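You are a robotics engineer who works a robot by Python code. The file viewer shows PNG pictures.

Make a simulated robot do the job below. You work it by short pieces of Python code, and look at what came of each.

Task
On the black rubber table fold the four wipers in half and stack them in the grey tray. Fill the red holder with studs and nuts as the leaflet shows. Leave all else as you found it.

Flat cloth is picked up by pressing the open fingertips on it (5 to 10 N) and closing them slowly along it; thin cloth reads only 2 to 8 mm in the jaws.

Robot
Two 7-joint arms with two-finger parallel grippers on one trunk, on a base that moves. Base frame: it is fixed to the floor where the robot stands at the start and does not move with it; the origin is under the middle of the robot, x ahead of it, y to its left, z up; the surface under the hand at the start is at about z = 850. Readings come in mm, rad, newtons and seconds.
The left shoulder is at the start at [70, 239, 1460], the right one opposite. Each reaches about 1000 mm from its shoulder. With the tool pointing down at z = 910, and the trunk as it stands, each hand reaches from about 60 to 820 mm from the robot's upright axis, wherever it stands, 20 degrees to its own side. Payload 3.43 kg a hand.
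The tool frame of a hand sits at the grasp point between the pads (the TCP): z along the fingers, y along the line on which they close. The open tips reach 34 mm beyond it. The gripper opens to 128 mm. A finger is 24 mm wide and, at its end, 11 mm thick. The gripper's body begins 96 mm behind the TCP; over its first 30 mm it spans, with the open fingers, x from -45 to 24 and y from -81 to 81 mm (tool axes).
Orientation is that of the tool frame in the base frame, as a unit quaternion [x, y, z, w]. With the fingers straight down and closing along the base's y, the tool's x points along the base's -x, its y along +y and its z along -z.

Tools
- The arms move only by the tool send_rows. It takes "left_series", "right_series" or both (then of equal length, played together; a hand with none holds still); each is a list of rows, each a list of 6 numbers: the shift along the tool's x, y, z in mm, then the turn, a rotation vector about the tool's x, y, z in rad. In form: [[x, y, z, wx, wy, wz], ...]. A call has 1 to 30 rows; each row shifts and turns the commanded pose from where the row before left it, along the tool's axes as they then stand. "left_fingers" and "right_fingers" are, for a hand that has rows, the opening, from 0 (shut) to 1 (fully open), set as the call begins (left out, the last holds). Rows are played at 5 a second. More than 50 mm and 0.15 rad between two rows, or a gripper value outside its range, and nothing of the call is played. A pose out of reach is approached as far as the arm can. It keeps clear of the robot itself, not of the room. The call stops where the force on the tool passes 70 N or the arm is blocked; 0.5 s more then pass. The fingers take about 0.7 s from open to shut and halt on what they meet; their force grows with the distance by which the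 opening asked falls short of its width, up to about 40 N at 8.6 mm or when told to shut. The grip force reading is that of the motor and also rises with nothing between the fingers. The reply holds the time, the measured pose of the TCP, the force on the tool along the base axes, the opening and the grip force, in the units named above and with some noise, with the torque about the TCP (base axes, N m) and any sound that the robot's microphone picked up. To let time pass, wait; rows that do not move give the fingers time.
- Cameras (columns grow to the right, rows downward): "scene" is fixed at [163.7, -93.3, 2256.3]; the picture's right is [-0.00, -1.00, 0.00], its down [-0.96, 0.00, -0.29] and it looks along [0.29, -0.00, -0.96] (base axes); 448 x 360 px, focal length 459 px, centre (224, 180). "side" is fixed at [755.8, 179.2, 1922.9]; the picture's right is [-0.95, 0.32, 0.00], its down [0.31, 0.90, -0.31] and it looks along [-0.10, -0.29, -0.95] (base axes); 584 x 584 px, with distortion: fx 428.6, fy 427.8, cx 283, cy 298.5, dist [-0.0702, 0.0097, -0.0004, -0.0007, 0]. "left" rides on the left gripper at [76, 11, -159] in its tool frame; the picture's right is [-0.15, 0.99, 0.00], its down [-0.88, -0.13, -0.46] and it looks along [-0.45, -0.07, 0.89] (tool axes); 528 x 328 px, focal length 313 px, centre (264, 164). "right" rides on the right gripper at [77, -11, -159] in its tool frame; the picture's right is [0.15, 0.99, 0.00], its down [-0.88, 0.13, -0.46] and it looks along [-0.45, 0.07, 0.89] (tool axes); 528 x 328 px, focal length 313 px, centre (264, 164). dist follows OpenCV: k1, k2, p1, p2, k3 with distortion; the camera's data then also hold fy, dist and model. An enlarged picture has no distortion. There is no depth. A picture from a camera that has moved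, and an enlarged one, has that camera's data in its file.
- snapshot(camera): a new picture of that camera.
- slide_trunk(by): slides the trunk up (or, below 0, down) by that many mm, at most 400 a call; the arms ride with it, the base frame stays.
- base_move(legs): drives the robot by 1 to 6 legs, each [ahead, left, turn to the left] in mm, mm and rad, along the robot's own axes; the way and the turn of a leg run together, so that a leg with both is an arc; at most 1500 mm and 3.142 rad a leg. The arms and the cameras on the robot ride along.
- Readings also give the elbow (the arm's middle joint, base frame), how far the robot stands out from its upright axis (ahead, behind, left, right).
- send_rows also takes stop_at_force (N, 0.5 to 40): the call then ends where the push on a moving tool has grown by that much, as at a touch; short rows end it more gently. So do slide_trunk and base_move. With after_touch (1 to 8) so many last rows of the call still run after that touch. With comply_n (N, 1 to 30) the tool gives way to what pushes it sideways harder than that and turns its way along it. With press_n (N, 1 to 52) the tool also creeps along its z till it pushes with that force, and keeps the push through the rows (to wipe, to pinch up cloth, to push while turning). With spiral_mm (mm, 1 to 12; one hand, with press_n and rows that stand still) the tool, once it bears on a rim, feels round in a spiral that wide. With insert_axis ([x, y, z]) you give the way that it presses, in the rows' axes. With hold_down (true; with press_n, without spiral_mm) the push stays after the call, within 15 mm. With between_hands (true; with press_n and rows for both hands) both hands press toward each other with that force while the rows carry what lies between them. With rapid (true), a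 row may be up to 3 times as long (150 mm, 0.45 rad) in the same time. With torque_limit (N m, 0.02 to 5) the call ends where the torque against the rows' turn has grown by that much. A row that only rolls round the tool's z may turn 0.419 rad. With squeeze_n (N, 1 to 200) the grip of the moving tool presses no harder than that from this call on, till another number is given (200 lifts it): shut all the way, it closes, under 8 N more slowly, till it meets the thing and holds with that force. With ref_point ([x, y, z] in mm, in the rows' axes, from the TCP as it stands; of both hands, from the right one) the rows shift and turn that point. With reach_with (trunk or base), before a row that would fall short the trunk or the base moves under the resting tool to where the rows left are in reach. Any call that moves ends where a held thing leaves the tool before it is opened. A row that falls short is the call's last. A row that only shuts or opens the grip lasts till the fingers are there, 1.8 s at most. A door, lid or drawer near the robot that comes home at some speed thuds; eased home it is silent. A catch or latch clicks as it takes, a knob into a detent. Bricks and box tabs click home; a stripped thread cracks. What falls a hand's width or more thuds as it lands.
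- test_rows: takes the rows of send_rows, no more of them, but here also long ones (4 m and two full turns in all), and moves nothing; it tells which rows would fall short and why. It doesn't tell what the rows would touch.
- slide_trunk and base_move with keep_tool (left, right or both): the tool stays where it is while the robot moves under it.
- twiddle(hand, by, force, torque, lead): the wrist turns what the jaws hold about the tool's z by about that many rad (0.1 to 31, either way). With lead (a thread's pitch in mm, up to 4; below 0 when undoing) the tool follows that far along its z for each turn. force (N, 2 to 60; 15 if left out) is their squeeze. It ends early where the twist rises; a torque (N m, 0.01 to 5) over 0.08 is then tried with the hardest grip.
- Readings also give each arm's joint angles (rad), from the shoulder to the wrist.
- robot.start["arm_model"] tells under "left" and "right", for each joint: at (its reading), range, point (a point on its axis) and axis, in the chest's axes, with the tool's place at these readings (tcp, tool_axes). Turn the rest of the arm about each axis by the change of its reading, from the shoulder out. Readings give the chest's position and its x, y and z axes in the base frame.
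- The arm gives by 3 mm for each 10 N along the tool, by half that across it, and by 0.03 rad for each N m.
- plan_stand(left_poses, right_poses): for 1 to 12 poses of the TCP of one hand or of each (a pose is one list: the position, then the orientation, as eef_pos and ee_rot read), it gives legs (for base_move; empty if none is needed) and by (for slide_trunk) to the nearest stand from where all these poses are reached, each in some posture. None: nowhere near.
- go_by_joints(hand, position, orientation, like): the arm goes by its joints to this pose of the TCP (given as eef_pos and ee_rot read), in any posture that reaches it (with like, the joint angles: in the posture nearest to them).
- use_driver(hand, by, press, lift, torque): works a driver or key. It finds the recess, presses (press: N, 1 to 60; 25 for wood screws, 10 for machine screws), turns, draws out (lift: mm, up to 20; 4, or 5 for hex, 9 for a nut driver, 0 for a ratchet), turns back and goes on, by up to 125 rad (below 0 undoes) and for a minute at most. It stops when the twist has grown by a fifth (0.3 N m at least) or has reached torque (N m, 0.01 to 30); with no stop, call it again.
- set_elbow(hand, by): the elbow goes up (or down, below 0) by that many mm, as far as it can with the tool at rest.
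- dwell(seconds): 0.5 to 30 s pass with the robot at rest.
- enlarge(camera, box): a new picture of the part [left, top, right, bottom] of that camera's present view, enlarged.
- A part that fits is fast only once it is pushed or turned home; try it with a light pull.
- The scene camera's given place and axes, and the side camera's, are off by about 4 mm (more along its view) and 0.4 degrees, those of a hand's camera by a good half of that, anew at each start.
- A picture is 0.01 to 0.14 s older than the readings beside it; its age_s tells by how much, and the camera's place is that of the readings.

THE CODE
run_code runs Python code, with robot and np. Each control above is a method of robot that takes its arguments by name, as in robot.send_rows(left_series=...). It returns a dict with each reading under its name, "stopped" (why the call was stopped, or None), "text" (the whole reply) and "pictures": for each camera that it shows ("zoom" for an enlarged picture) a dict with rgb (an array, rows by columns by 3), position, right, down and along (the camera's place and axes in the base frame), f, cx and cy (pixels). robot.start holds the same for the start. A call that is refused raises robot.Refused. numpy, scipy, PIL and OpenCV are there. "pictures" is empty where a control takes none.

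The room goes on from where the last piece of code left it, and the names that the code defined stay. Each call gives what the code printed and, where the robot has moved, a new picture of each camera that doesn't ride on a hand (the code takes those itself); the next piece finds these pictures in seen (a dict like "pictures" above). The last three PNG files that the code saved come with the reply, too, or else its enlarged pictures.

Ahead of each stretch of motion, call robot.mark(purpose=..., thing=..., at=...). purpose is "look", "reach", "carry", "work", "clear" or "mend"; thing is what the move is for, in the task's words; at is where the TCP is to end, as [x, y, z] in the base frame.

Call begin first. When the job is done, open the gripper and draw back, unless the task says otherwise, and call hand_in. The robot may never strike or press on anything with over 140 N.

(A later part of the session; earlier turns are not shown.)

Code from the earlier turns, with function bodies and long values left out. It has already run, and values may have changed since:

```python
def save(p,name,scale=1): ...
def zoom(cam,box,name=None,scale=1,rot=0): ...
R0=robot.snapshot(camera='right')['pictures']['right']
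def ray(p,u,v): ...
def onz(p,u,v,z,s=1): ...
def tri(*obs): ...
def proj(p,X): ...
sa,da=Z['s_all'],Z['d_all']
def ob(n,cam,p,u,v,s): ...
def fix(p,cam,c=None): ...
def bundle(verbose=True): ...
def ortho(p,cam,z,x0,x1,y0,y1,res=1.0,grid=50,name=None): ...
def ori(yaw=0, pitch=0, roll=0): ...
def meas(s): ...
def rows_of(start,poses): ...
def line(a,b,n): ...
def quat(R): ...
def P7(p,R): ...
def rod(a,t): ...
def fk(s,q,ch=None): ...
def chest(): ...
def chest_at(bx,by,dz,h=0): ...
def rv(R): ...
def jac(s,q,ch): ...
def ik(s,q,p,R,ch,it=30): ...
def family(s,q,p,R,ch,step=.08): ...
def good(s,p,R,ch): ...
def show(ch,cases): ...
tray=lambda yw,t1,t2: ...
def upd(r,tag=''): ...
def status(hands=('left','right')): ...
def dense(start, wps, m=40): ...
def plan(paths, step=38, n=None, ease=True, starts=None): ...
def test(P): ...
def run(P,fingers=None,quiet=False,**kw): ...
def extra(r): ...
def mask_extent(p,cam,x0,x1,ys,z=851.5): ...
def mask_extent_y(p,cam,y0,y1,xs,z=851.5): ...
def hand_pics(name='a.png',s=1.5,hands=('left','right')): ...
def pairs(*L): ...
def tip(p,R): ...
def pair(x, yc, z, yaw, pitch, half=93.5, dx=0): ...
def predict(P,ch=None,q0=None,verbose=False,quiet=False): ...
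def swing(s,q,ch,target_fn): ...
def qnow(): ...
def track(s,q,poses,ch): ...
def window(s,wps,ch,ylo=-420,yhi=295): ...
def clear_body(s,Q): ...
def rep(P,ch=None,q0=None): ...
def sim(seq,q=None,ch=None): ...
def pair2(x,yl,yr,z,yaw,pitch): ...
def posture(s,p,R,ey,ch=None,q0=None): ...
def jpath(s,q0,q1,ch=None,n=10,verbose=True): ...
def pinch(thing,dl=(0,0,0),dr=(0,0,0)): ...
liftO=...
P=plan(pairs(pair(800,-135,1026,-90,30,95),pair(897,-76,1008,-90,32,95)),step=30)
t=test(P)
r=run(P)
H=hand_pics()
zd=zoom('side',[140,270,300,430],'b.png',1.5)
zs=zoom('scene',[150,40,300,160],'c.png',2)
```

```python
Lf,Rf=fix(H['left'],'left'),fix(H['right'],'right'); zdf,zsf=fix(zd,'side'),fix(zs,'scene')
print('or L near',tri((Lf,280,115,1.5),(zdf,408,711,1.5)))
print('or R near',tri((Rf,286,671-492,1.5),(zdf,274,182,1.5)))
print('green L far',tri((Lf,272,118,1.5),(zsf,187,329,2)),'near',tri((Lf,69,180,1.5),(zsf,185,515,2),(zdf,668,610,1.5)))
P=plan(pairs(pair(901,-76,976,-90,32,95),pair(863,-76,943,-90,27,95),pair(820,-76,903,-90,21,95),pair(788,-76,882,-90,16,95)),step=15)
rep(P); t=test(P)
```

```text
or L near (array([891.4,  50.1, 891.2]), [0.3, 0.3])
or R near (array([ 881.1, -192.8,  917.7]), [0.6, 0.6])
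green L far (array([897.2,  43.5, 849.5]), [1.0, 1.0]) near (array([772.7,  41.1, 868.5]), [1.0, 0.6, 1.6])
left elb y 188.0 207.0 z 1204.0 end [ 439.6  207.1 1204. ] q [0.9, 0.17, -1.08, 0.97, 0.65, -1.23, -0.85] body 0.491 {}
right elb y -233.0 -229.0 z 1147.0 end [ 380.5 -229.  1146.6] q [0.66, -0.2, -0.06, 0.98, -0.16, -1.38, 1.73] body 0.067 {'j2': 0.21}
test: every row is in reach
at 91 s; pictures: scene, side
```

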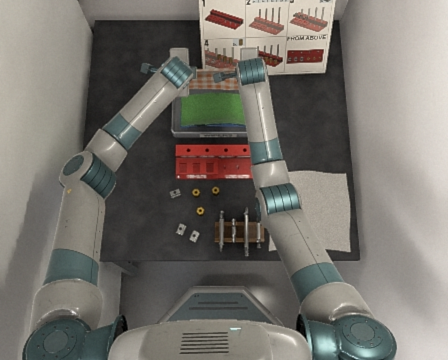

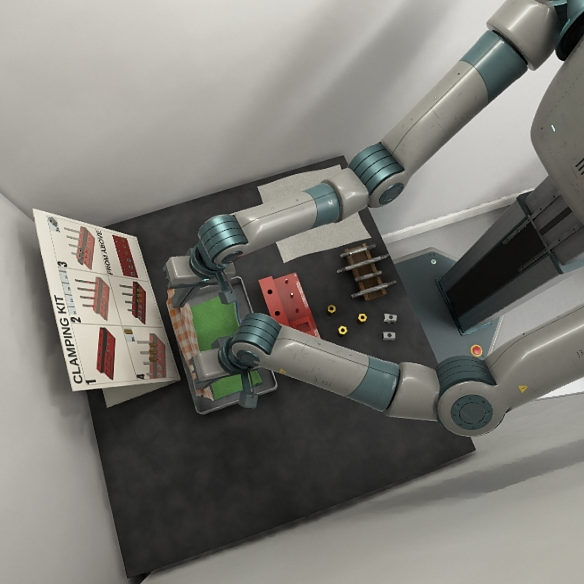

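```python
P=plan(pairs(pair(903,-79,978,-90,32,95),pair(864,-79,944,-90,27,95),pair(821,-79,903,-90,21,95),pair(788,-79,882,-90,16,95)),step=15)
r=run(P); extra(r)
H=hand_pics()
zd=zoom('side',[140,270,300,430],'b.png',1.5); zs=zoom('scene',[150,40,300,160],'c.png',2)
```

```text
left p [779.2  15.8 913.7] F [ 0.4 -2.5  0.1] w 2.5 gf 40.0 elb [437.0, 211.0, 1203.0] q [0.89, 0.18, -1.1, 1.0, 0.65, -1.23, -0.83]
right p [ 779.2 -174.3  913.9] F [ 0.3  1.7 -0.1] w 2.2 gf 39.1 elb [374.0, -232.0, 1141.0] q [0.64, -0.19, -0.06, 1.02, -0.16, -1.39, 1.73]
t 94.4 base [24.8, -79.5, 0.003] chest [32.7, -77.2, 1458.6] out [790.0, 300.0, 380.0, 310.0] stopped None
["left joints allow a turn about the tool's z of: [2.443, -4.363]", "right joints allow a turn about the tool's z of: [0.524, -5.411]", 'stops so far: 3']
at 94 s; pictures: scene, side, a.png, b.png, c.png
```

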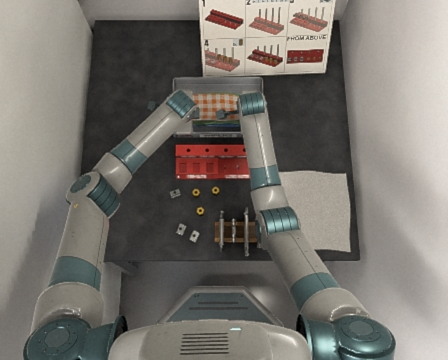

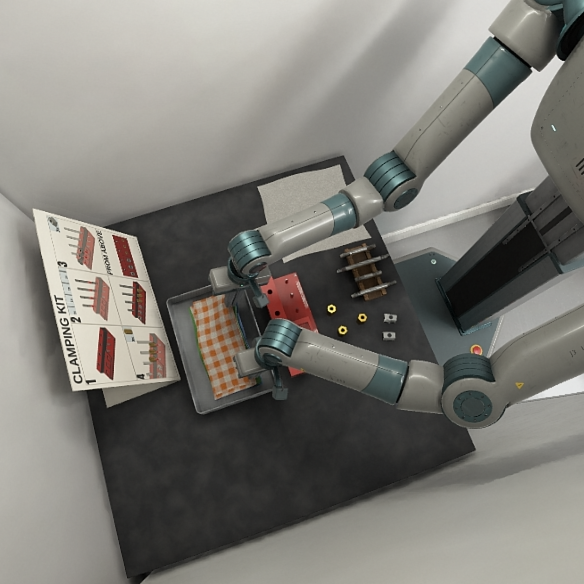

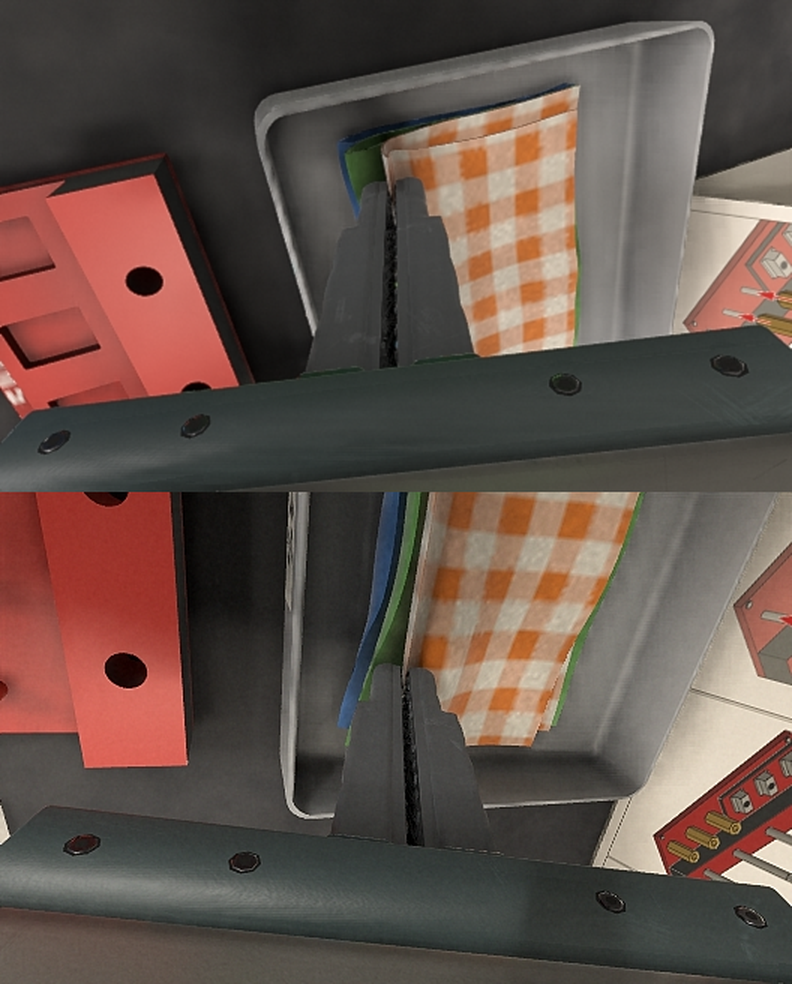

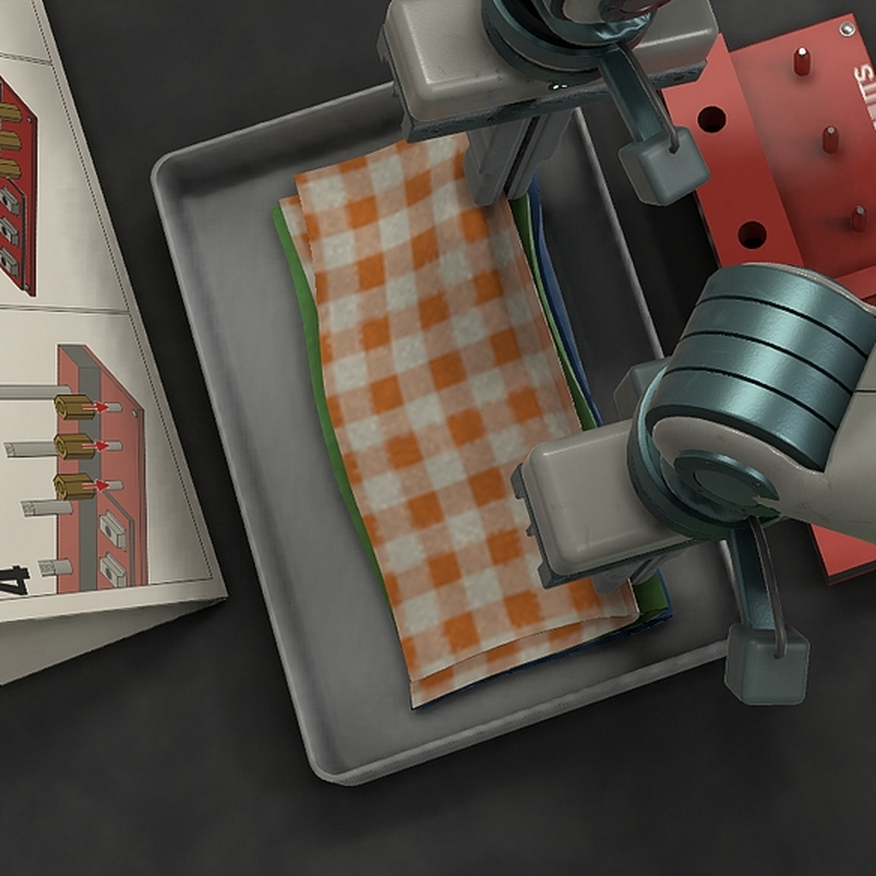

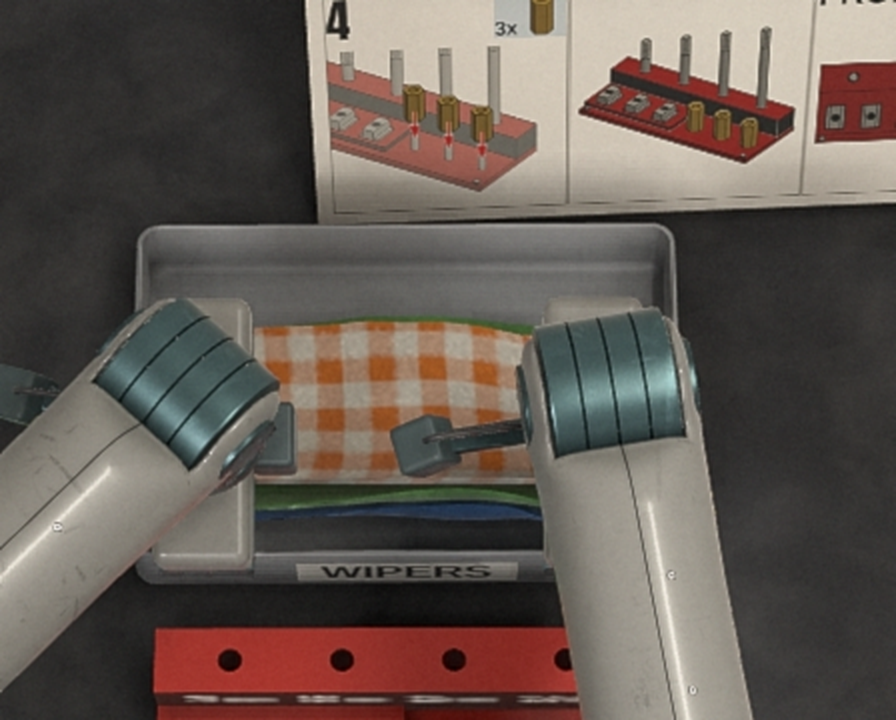

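```python
zw=zoom('scene',[258,160,362,262],'a.png',2)
print('sides',mask_extent_y(sa,'scene',-255,-228,[370,450,493,540,612]),mask_extent_y(zw,'scene',-503,-475,[372,450,493,540,612]))
print('near',mask_extent(zw,'scene',350,385,[-270,-460]),mask_extent(da,'side',350,385,[-270,-460]),'far',mask_extent(sa,'scene',600,635,[-270]),mask_extent(zw,'scene',600,635,[-460]),mask_extent(R0,'right',600,635,[-270,-460]))
Pa=plan(pairs(pair(785,-79,902,-90,16,95),pair(786,-85,938,-90,17,95)),n=4)
Pa={s:[meas(s)]*2+Pa[s] for s in Pa}
q=rep(Pa)
Pb=plan(pairs(pair(630,-275,935,-90,17,95),pair(512,-355,895,-90,10,95),pair(493,-365,860,-88.8,0,95,2)),starts={s:Pa[s][-1] for s in Pa},step=36)
rep(Pb,q0=q); print(len(Pb['left']))
```

```text
sides [-237.4 -240.4 -242.6 -247.1 -244.1] [-486.4 -491.9 -496.6 -495.9 -493.1]
near [373.4 364.6] [369.9 364.4] far [618.1] [612.9] [618.6 614.4]
left elb y 207.0 225.0 z 1204.0 end [ 446.6  224.9 1218.3] q [0.94, 0.21, -1.08, 1.13, 0.67, -1.36, -0.78] body 0.500 {}
right elb y -232.0 -230.0 z 1143.0 end [ 376.7 -230.9 1143.2] q [0.65, -0.19, -0.06, 1.16, -0.16, -1.53, 1.71] body 0.065 {'j2': 0.21}
left elb y 40.0 221.0 z 1140.0 end [ 358.6   39.5 1142.3] q [0.67, -0.22, -1.24, 1.18, 0.55, -1.62, -0.34] body 0.041 {'j2': 0.18}
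right elb y -396.0 -236.0 z 1040.0 end [ 170.2 -396.4 1043.5] q [0.1, 0.17, 0.22, 1.8, 0.16, -1.93, 1.37] body 0.074 {'j2': 0.22, 'j6': 0.08}
15
at 94 s; pictures: a.png
```

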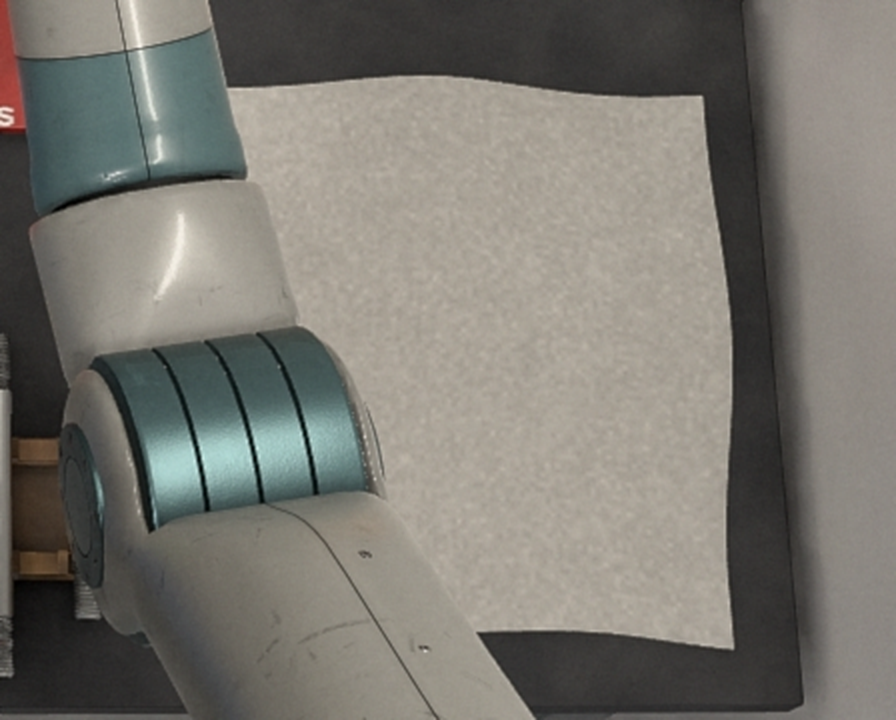

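```python
t=test(Pa); assert 'every row' in t
robot.mark(purpose='clear',thing='orange checked wiper',at=list(map(float,Pa['left'][-1][0])))
r=run(Pa,fingers={'left':32,'right':32}); extra(r); assert not r['stopped']
Hq=hand_pics('b.png')
Pb=plan(pairs(pair(630,-275,935,-90,17,95),pair(512,-355,895,-90,11,95),pair(491.6,-365,858,-88.6,0,95,2.6)),step=36)
rep(Pb); t=test(Pb); assert 'every row' in t
robot.mark(purpose='reach',thing='grey wiper',at=[494,-270,885])
r=run(Pb,fingers={'left':44,'right':44}); extra(r)
H=hand_pics()
print(mask_extent(H['left'],'left',350,385,[-270]),mask_extent(H['left'],'left',600,635,[-270]),mask_extent(H['right'],'right',350,385,[-460]),mask_extent(H['right'],'right',600,635,[-460]))
zd=zoom('side',[150,270,300,420],'c.png',1.5)
```

```text
test: every row is in reach
left p [775.7   8.3 970.1] F [ 0.6  0.2 -0.6] w 32.5 gf 0.1 elb [445.0, 225.0, 1218.0] q [0.93, 0.21, -1.08, 1.15, 0.66, -1.37, -0.78]
right p [ 775.5 -181.8  970.7] F [-0.1 -0.9 -0.7] w 32.2 gf 0.1 elb [373.0, -231.0, 1141.0] q [0.64, -0.2, -0.06, 1.19, -0.17, -1.55, 1.7]
t 97.5 base [24.8, -79.5, 0.003] chest [32.6, -77.2, 1458.6] out [790.0, 300.0, 390.0, 310.0] stopped None
["left joints allow a turn about the tool's z of: [2.443, -4.363]", "right joints allow a turn about the tool's z of: [0.349, -5.585]", 'stops so far: 3']
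left elb y 39.0 217.0 z 1139.0 end [ 356.8   39.  1141. ] q [0.66, -0.22, -1.23, 1.17, 0.55, -1.61, -0.34] body 0.038 {'j2': 0.18}
right elb y -395.0 -236.0 z 1039.0 end [ 168.2 -394.7 1042.8] q [0.09, 0.17, 0.23, 1.8, 0.15, -1.92, 1.36] body 0.073 {'j2': 0.22, 'j6': 0.09}
test: every row is in reach
left p [ 495.6 -271.1  891.4] F [ 0.3 -0.5  0.2] w 44.5 gf 0.0 elb [356.0, 40.0, 1140.0] q [0.66, -0.22, -1.23, 1.19, 0.55, -1.62, -0.34]
right p [ 489.8 -460.8  891.1] F [ 0.1 -0.1  0.3] w 44.2 gf 0.1 elb [164.0, -398.0, 1042.0] q [0.08, 0.18, 0.22, 1.81, 0.17, -1.92, 1.37]
t 101.8 base [24.8, -79.5, 0.003] chest [30.1, -80.0, 1458.4] out [530.0, 300.0, 310.0, 430.0] stopped None
["left joints allow a turn about the tool's z of: [2.967, -0.349]", "right joints allow a turn about the tool's z of: [1.571, -5.411]", 'stops so far: 3']
[371.4] [619.4] [368.4] [616.4]
at 102 s; pictures: scene, side, b.png, a.png, c.png
```

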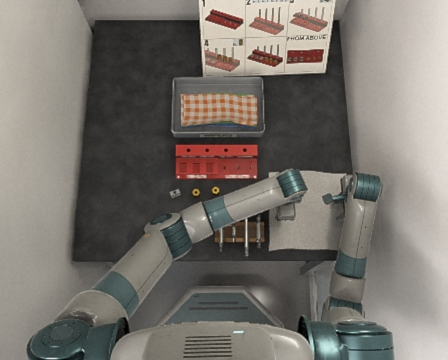

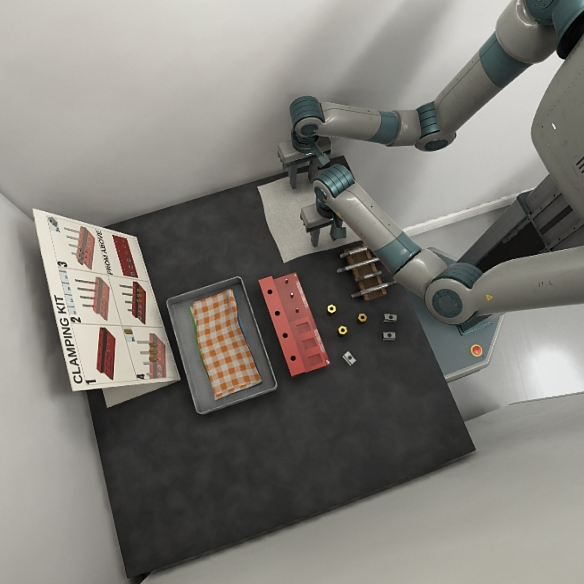

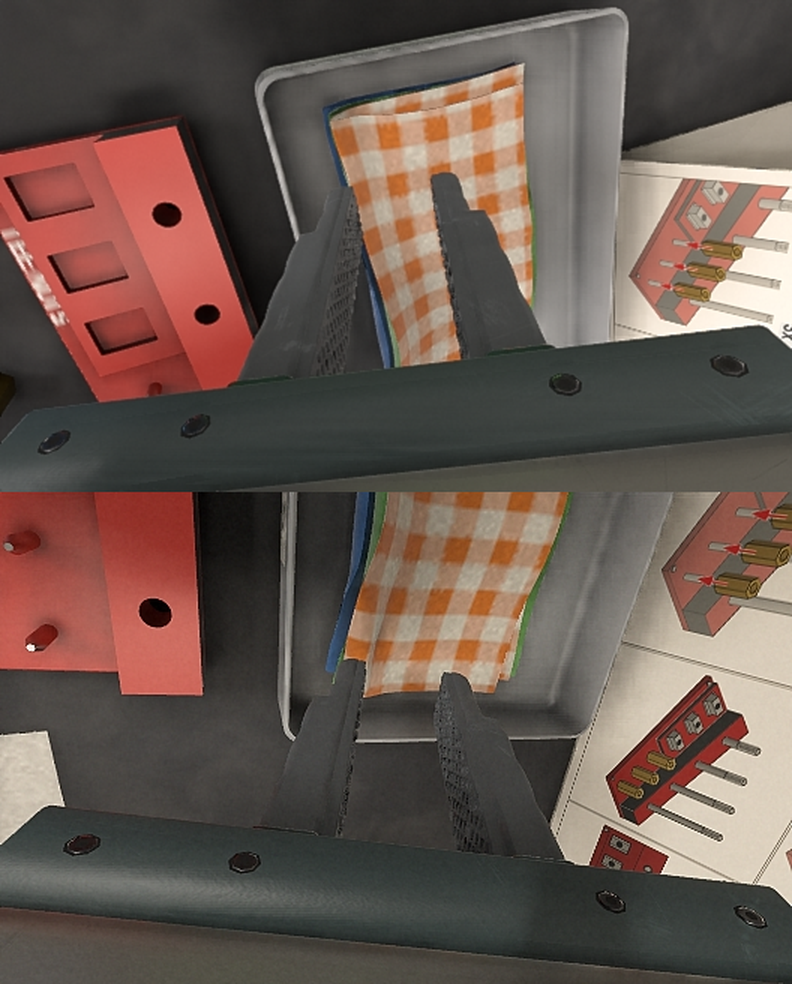

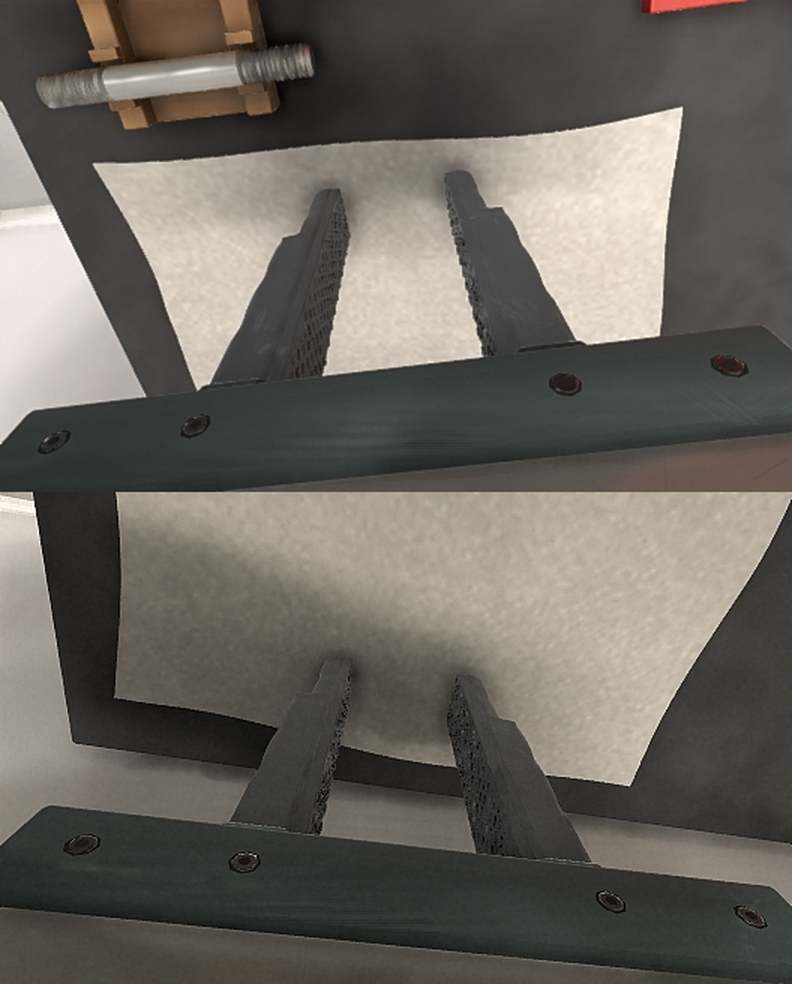

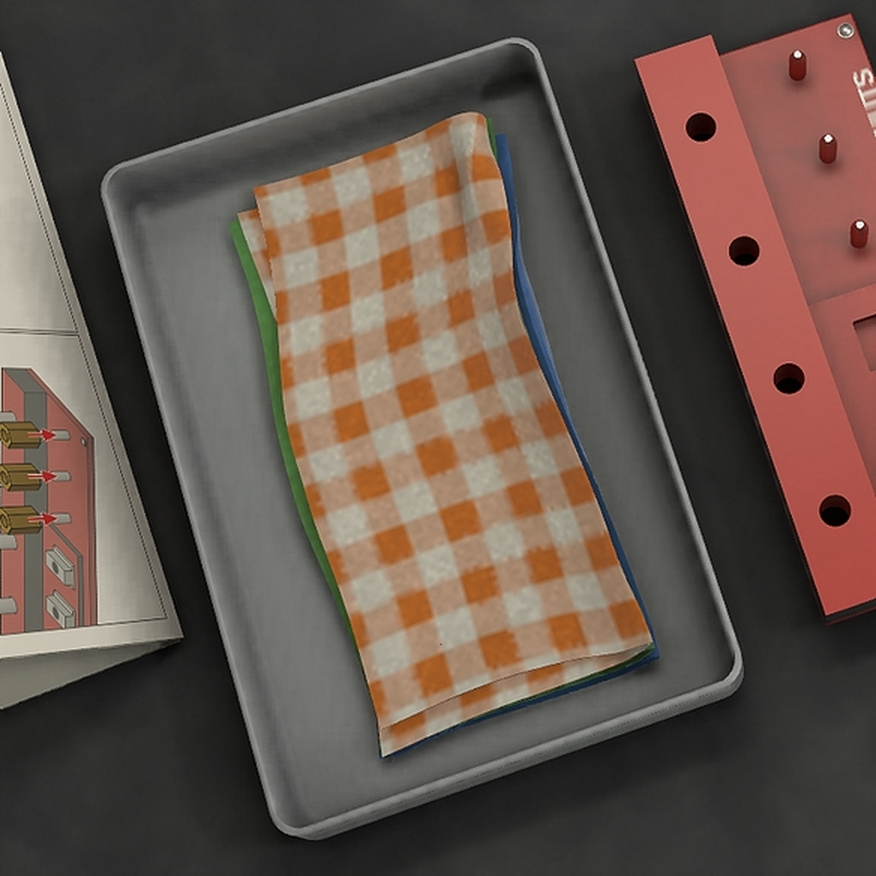

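```python
Hw=H
pinch('grey wiper',(-0.6,1,0),(-1,0.8,0))
H=hand_pics()
liftW=pairs(pair(494,-365,888,-89,14,94,2.5),pair(512,-362,965,-89.5,29,94.3,1.2),pair(570,-340,1021,-90,34,94.6),pair(790,-140,1028,-90,32,95),pair(897,-77,1010,-90,32,95))
P=plan(liftW,step=34); P={s:[meas(s)]*2+P[s] for s in P}; rep(P); print(len(P['left'])); t=test(P)
```

```text
left p [ 495.8 -269.6  885.7] F [0.3 0.2 8.8] w 44.5 gf 0.1 elb [355.0, 39.0, 1140.0] q [0.66, -0.22, -1.23, 1.17, 0.54, -1.6, -0.35]
right p [ 489.1 -459.4  885.4] F [-0.4 -0.7 10. ] w 44.2 gf 0.1 elb [164.0, -397.0, 1042.0] q [0.08, 0.17, 0.22, 1.79, 0.16, -1.9, 1.37]
t 103.1 base [24.8, -79.5, 0.003] chest [28.4, -78.8, 1458.6] out [530.0, 300.0, 310.0, 430.0] stopped None
left p [ 495.  -270.7  885.7] F [0.4 0.3 6.7] w 2.8 gf 9.2 elb [354.0, 37.0, 1140.0] q [0.66, -0.22, -1.24, 1.16, 0.54, -1.61, -0.34]
right p [ 488.7 -459.5  885.5] F [-0.8 -0.5  7.2] w 2.5 gf 9.3 elb [163.0, -396.0, 1042.0] q [0.08, 0.17, 0.22, 1.8, 0.16, -1.9, 1.37]
t 107.3 base [24.8, -79.5, 0.003] chest [28.7, -79.2, 1458.3] out [530.0, 300.0, 310.0, 430.0] stopped None
["left joints allow a turn about the tool's z of: [2.967, -0.349]", "right joints allow a turn about the tool's z of: [1.396, -5.411]", 'stops so far: 3']
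left elb y 34.0 230.0 z 1131.0 end [ 473.   205.  1265.3] q [1.07, 0.17, -1.11, 0.95, 0.59, -1.12, -0.81] body 0.031 {'j2': 0.17, 'j6': 0.17}
right elb y -396.0 -230.0 z 1034.0 end [ 423.  -229.8 1196.4] q [0.82, -0.2, -0.05, 0.96, -0.19, -1.24, 1.74] body 0.088 {'j2': 0.2, 'j4': 0.27, 'j6': 0.11}
24
test: every row is in reach
at 107 s; pictures: scene, side, a.png
```

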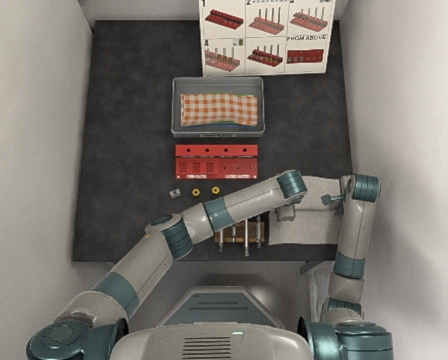

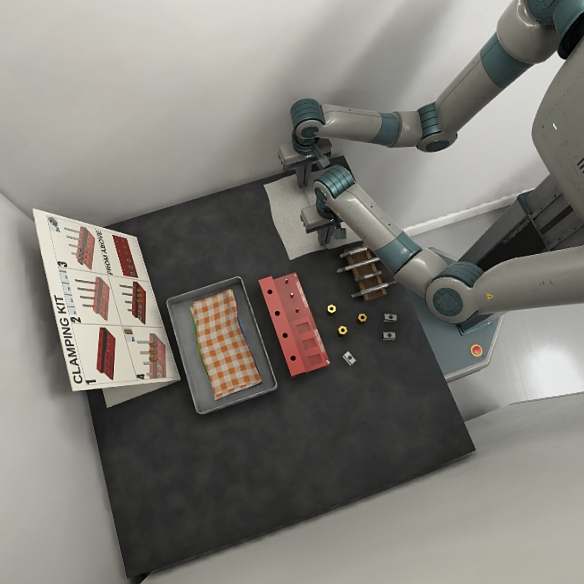

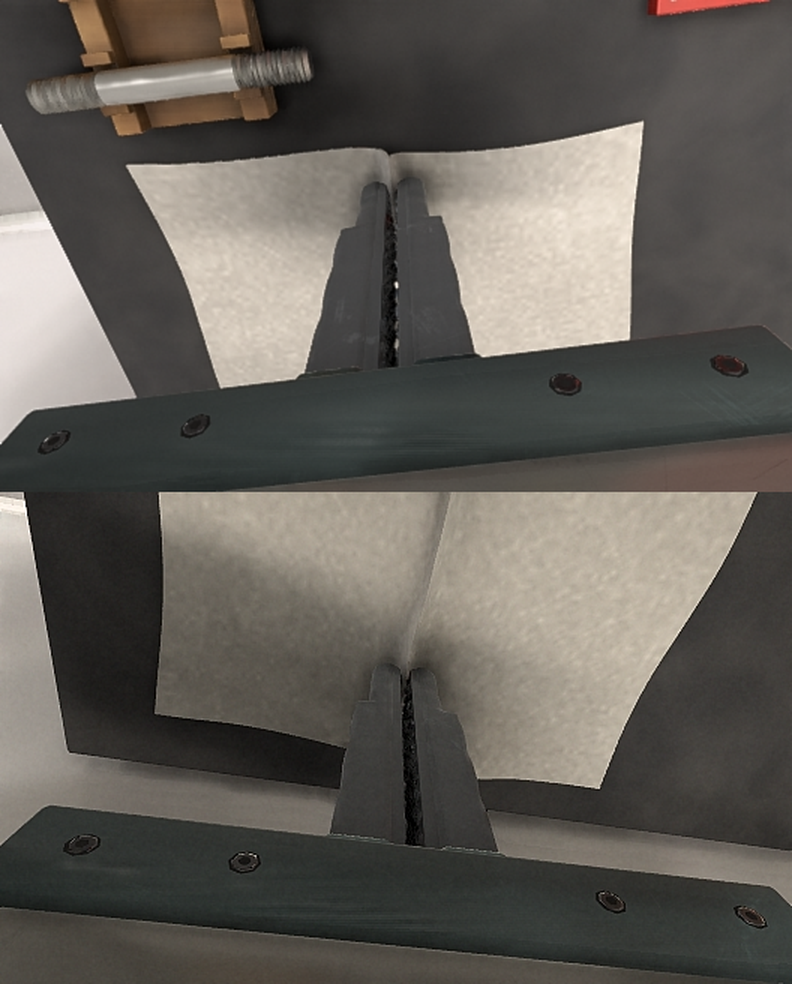

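```python
P=plan({s:liftW[s][:3] for s in liftW},step=28); P={s:[meas(s)]*2+P[s] for s in P}; rep(P); t=test(P); assert 'every row' in t
robot.mark(purpose='carry',thing='grey wiper',at=[779,16,920])
r=run(P,fingers={'left':0,'right':0},squeeze_n=30); extra(r); assert not r['stopped']
P=plan({s:liftW[s][3:] for s in liftW},step=34); rep(P); t=test(P); assert 'every row' in t
r=run(P); extra(r)
H=hand_pics()
zd=zoom('side',[140,270,300,430],'b.png',1.5); zs=zoom('scene',[150,40,300,160],'c.png',2)
```

```text
left elb y 34.0 84.0 z 1131.0 end [ 399.8   83.7 1169.7] q [0.8, -0.11, -1.37, 1.68, 0.19, -1.82, -0.16] body 0.031 {'j2': 0.17, 'j6': 0.18}
right elb y -396.0 -371.0 z 1033.0 end [ 159.5 -371.3 1037.5] q [0.08, 0.11, 0.3, 2.22, 0.23, -1.74, 1.4] body 0.275 {'j4': 0.27, 'j6': 0.11}
test: every row is in reach
left p [ 551.1 -244.2 1045.9] F [ 0.5 -1.4 -0.3] w 2.2 gf 40.0 elb [397.0, 86.0, 1163.0] q [0.78, -0.11, -1.36, 1.7, 0.17, -1.83, -0.16]
right p [ 551.8 -434.5 1046.3] F [-0.3 -0.4 -1.2] w 2.2 gf 39.7 elb [158.0, -369.0, 1037.0] q [0.07, 0.1, 0.3, 2.23, 0.23, -1.74, 1.4]
t 110.6 base [24.8, -79.5, 0.003] chest [29.8, -79.7, 1458.5] out [550.0, 300.0, 300.0, 400.0] stopped None
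["left joints allow a turn about the tool's z of: [3.84, -1.047]", "right joints allow a turn about the tool's z of: [0.873, -5.934]", 'stops so far: 3']
left elb y 93.0 229.0 z 1166.0 end [ 472.9  205.2 1263.4] q [1.06, 0.17, -1.1, 0.95, 0.58, -1.13, -0.82] body 0.213 {'j6': 0.2}
right elb y -365.0 -229.0 z 1038.0 end [ 423.  -229.  1195.5] q [0.82, -0.2, -0.05, 0.97, -0.19, -1.24, 1.74] body 0.083 {'j2': 0.2, 'j6': 0.26}
test: every row is in reach
left p [ 880.9   17.3 1039.3] F [0.4 0.1 0.2] w 2.2 gf 39.9 elb [474.0, 210.0, 1262.0] q [1.06, 0.18, -1.1, 1.0, 0.57, -1.15, -0.8]
right p [ 878.3 -171.  1039.4] F [ 0.  -1.8 -0.9] w 2.2 gf 39.9 elb [417.0, -224.0, 1188.0] q [0.79, -0.21, -0.04, 1.03, -0.21, -1.27, 1.72]
t 115.2 base [24.8, -79.5, 0.003] chest [33.2, -77.2, 1458.1] out [880.0, 300.0, 370.0, 310.0] stopped None
["left joints allow a turn about the tool's z of: [2.443, -4.538]", "right joints allow a turn about the tool's z of: [0.698, -5.585]", 'stops so far: 3']
at 115 s; pictures: scene, side, a.png, b.png, c.png
```

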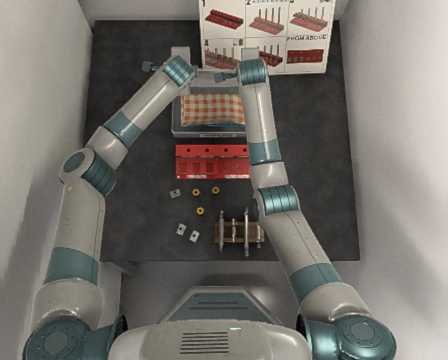

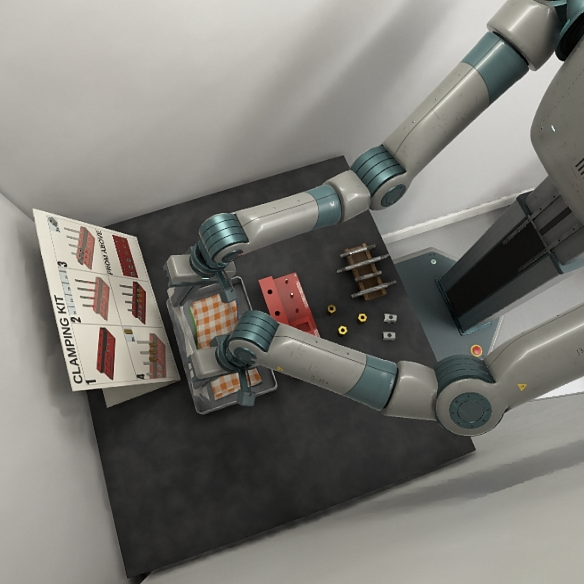

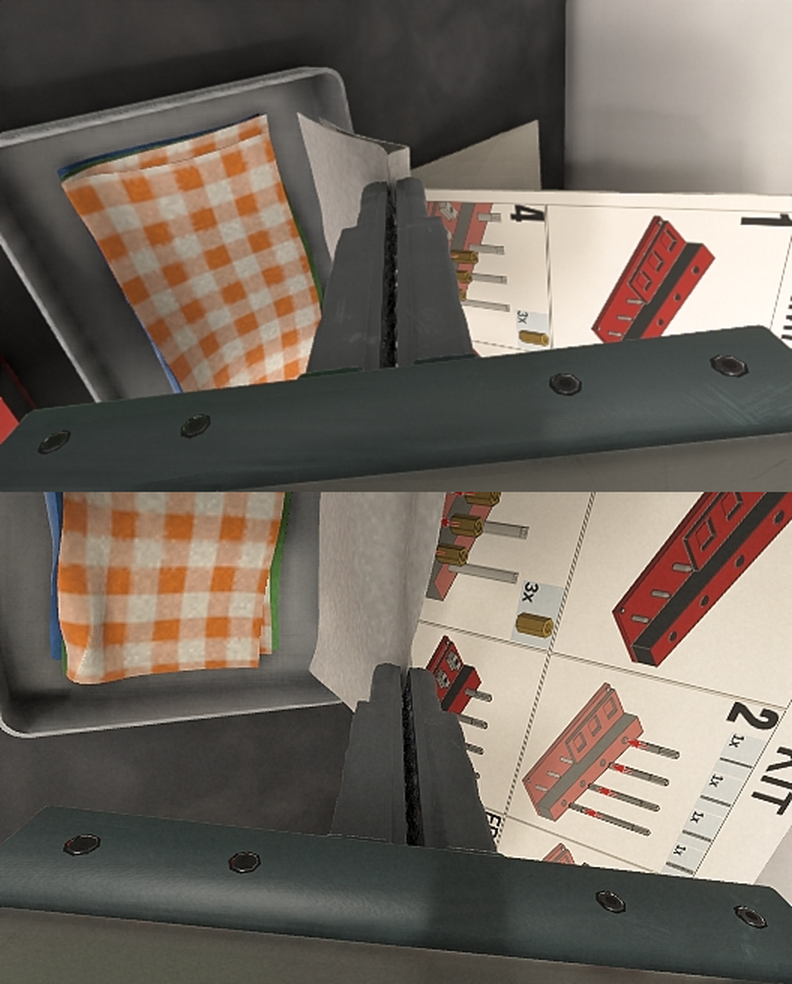

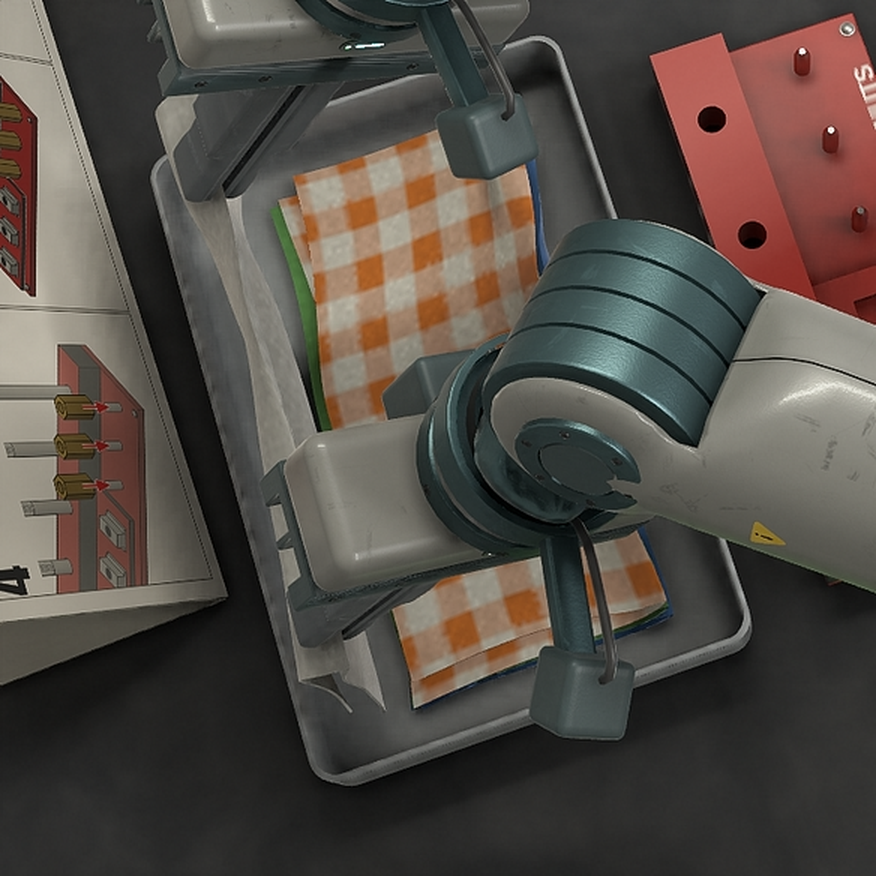

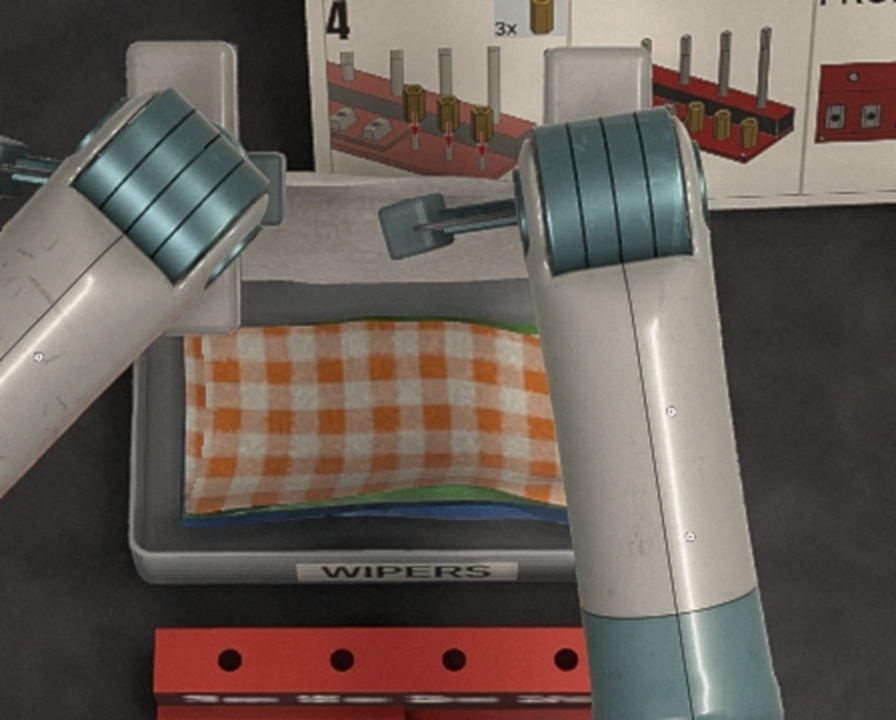

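```python
Lf,Rf=fix(H['left'],'left'),fix(H['right'],'right'); zdf,zsf=fix(zd,'side'),fix(zs,'scene')
print('grey L near',tri((Lf,298,112,1.5),(zdf,385,712,1.5)))
print('or near L',tri((Lf,63,182,1.5),(zsf,187,514,2),(zdf,664,603,1.5)))
print('or far R',tri((Rf,258,666-492,1.5),(zdf,295,176,1.5)))
print('or near R',tri((Rf,76,683-492,1.5),(fix(Hq['right'],'right'),366,697-492,1.5)))
P=plan(pairs(pair(897,-80,981,-90,32,95),pair(861,-80,948,-90,27,95),pair(820,-80,908,-90,21,95),pair(787,-80,887,-90,16,95)),step=15)
rep(P); t=test(P); assert 'every row' in t
r=run(P); extra(r)
H=hand_pics()
zd=zoom('side',[140,270,300,430],'b.png',1.5); zs=zoom('scene',[150,40,300,160],'c.png',2)
```

```text
grey L near (array([897.2,  50.7, 917.6]), [0.4, 0.4])
or near L (array([772.5,  38.8, 871.7]), [0.7, 0.4, 0.4])
or far R (array([ 874.8, -203.7,  886.9]), [0.4, 0.4])
or near R (array([ 778. , -195.1,  918.8]), [0.6, 0.6])
left elb y 194.0 210.0 z 1209.0 end [ 443.2  209.7 1208.7] q [0.92, 0.17, -1.12, 0.98, 0.68, -1.24, -0.83] body 0.510 {}
right elb y -229.0 -225.0 z 1145.0 end [ 378.1 -224.5 1145.1] q [0.65, -0.21, -0.02, 1.01, -0.19, -1.39, 1.7] body 0.051 {'j2': 0.19}
test: every row is in reach
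left p [777.8  15.  919.6] F [ 0.7 -1.9  0. ] w 2.2 gf 39.8 elb [440.0, 216.0, 1209.0] q [0.91, 0.19, -1.13, 1.02, 0.68, -1.24, -0.81]
right p [ 777.9 -175.8  919.3] F [ 0.   0.2 -0.1] w 2.2 gf 39.7 elb [374.0, -228.0, 1142.0] q [0.64, -0.2, -0.03, 1.03, -0.18, -1.41, 1.7]
t 118.8 base [24.8, -79.5, 0.003] chest [32.7, -77.1, 1458.2] out [790.0, 300.0, 380.0, 310.0] stopped None
["left joints allow a turn about the tool's z of: [2.443, -4.363]", "right joints allow a turn about the tool's z of: [0.349, -5.411]", 'stops so far: 3']
at 119 s; pictures: scene, side, a.png, b.png, c.png
```

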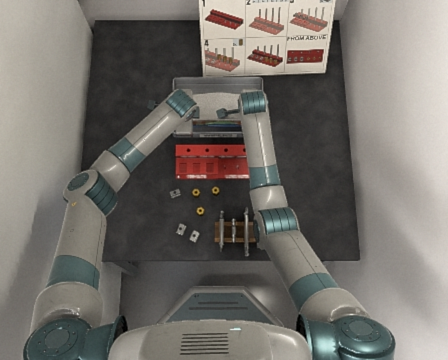

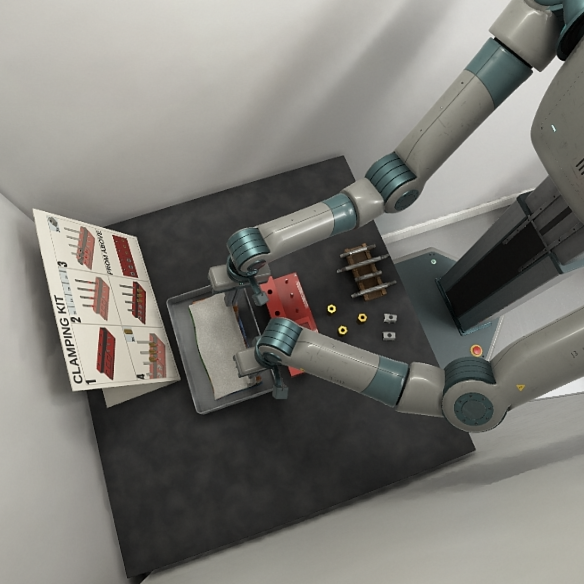

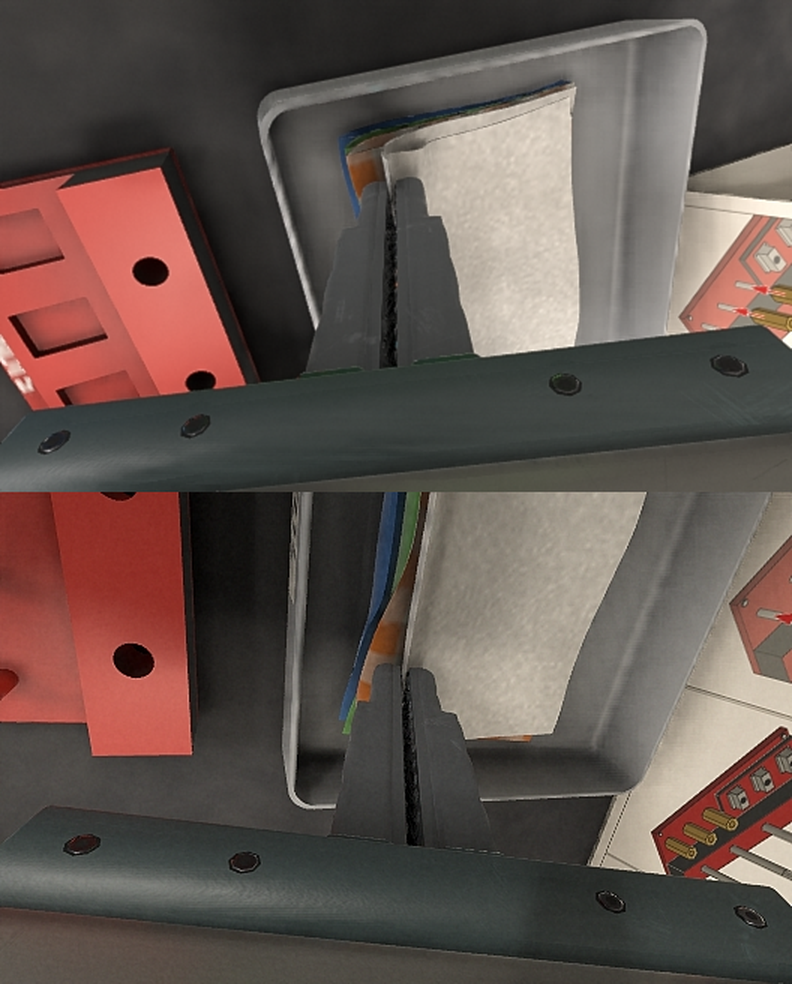

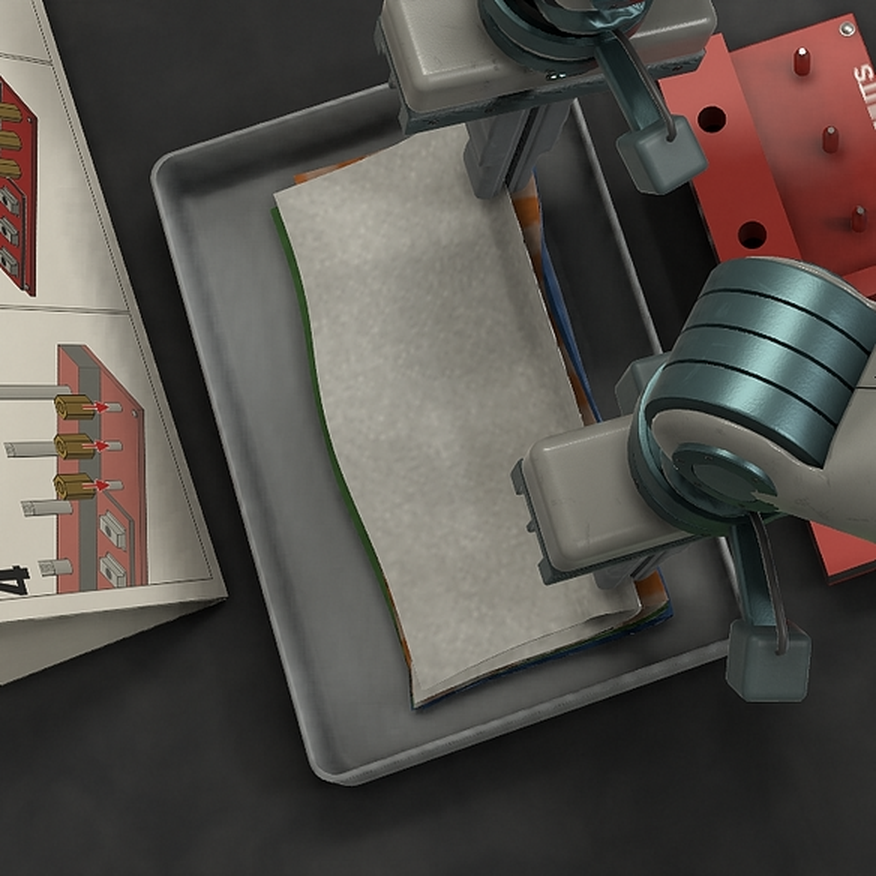

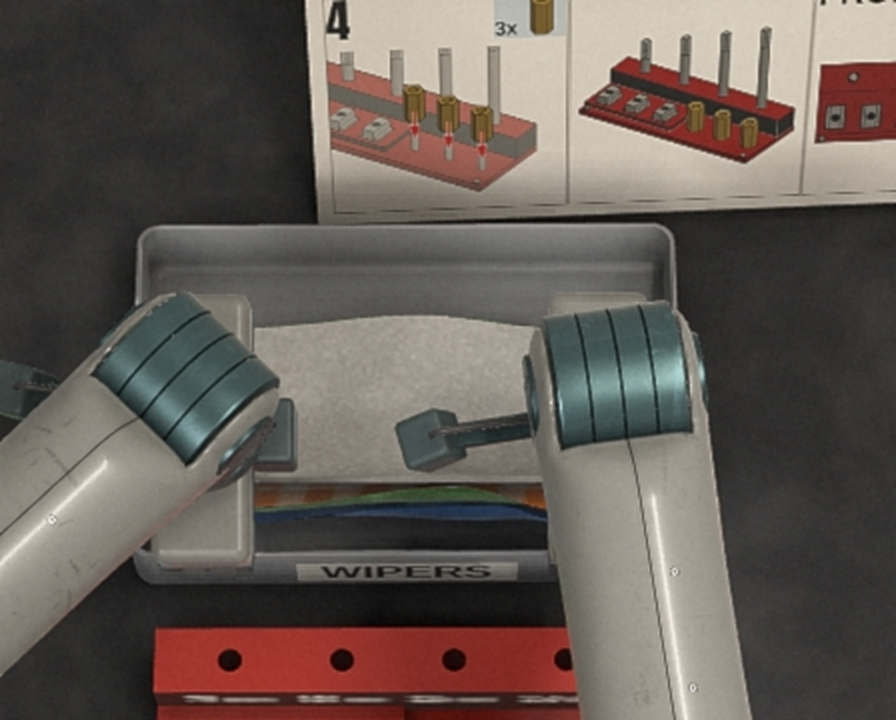

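```python
Pa=plan(pairs(pair(783,-80,907,-90,16,95),pair(778,-80,948,-90,15,97)),n=4)
Pa={s:[meas(s)]*2+Pa[s] for s in Pa}; rep(Pa); t=test(Pa); assert 'every row' in t
robot.mark(purpose='clear',thing='grey wiper',at=list(map(float,Pa['left'][-1][0])))
r=run(Pa,fingers={'left':32,'right':32}); extra(r)
Hs=hand_pics()
zc_d=zoom('side',[325,232,400,310],'b.png',1.7); zc_s=zoom('scene',[208,205,272,260],'c.png',2.2)
```

```text
left elb y 212.0 236.0 z 1210.0 end [ 450.9  236.  1227.3] q [0.96, 0.23, -1.11, 1.16, 0.73, -1.39, -0.77] body 0.518 {}
right elb y -228.0 -222.0 z 1143.0 end [ 378.4 -221.6 1146.9] q [0.66, -0.22, -0.03, 1.18, -0.19, -1.59, 1.69] body 0.046 {'j2': 0.19}
test: every row is in reach
left p [768.6  16.7 980.7] F [ 0.4 -0.2 -0.5] w 32.2 gf 0.0 elb [449.0, 237.0, 1227.0] q [0.96, 0.24, -1.11, 1.19, 0.72, -1.41, -0.76]
right p [ 768.9 -176.3  980.8] F [-0.1 -1.  -0.6] w 32.2 gf 0.0 elb [374.0, -220.0, 1145.0] q [0.65, -0.22, -0.03, 1.21, -0.2, -1.6, 1.68]
t 120.9 base [24.8, -79.5, 0.003] chest [32.6, -76.8, 1458.2] out [780.0, 300.0, 400.0, 310.0] stopped None
["left joints allow a turn about the tool's z of: [2.443, -4.363]", "right joints allow a turn about the tool's z of: [0.175, -5.585]", 'stops so far: 3']
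at 121 s; pictures: scene, side, a.png, b.png, c.png
```

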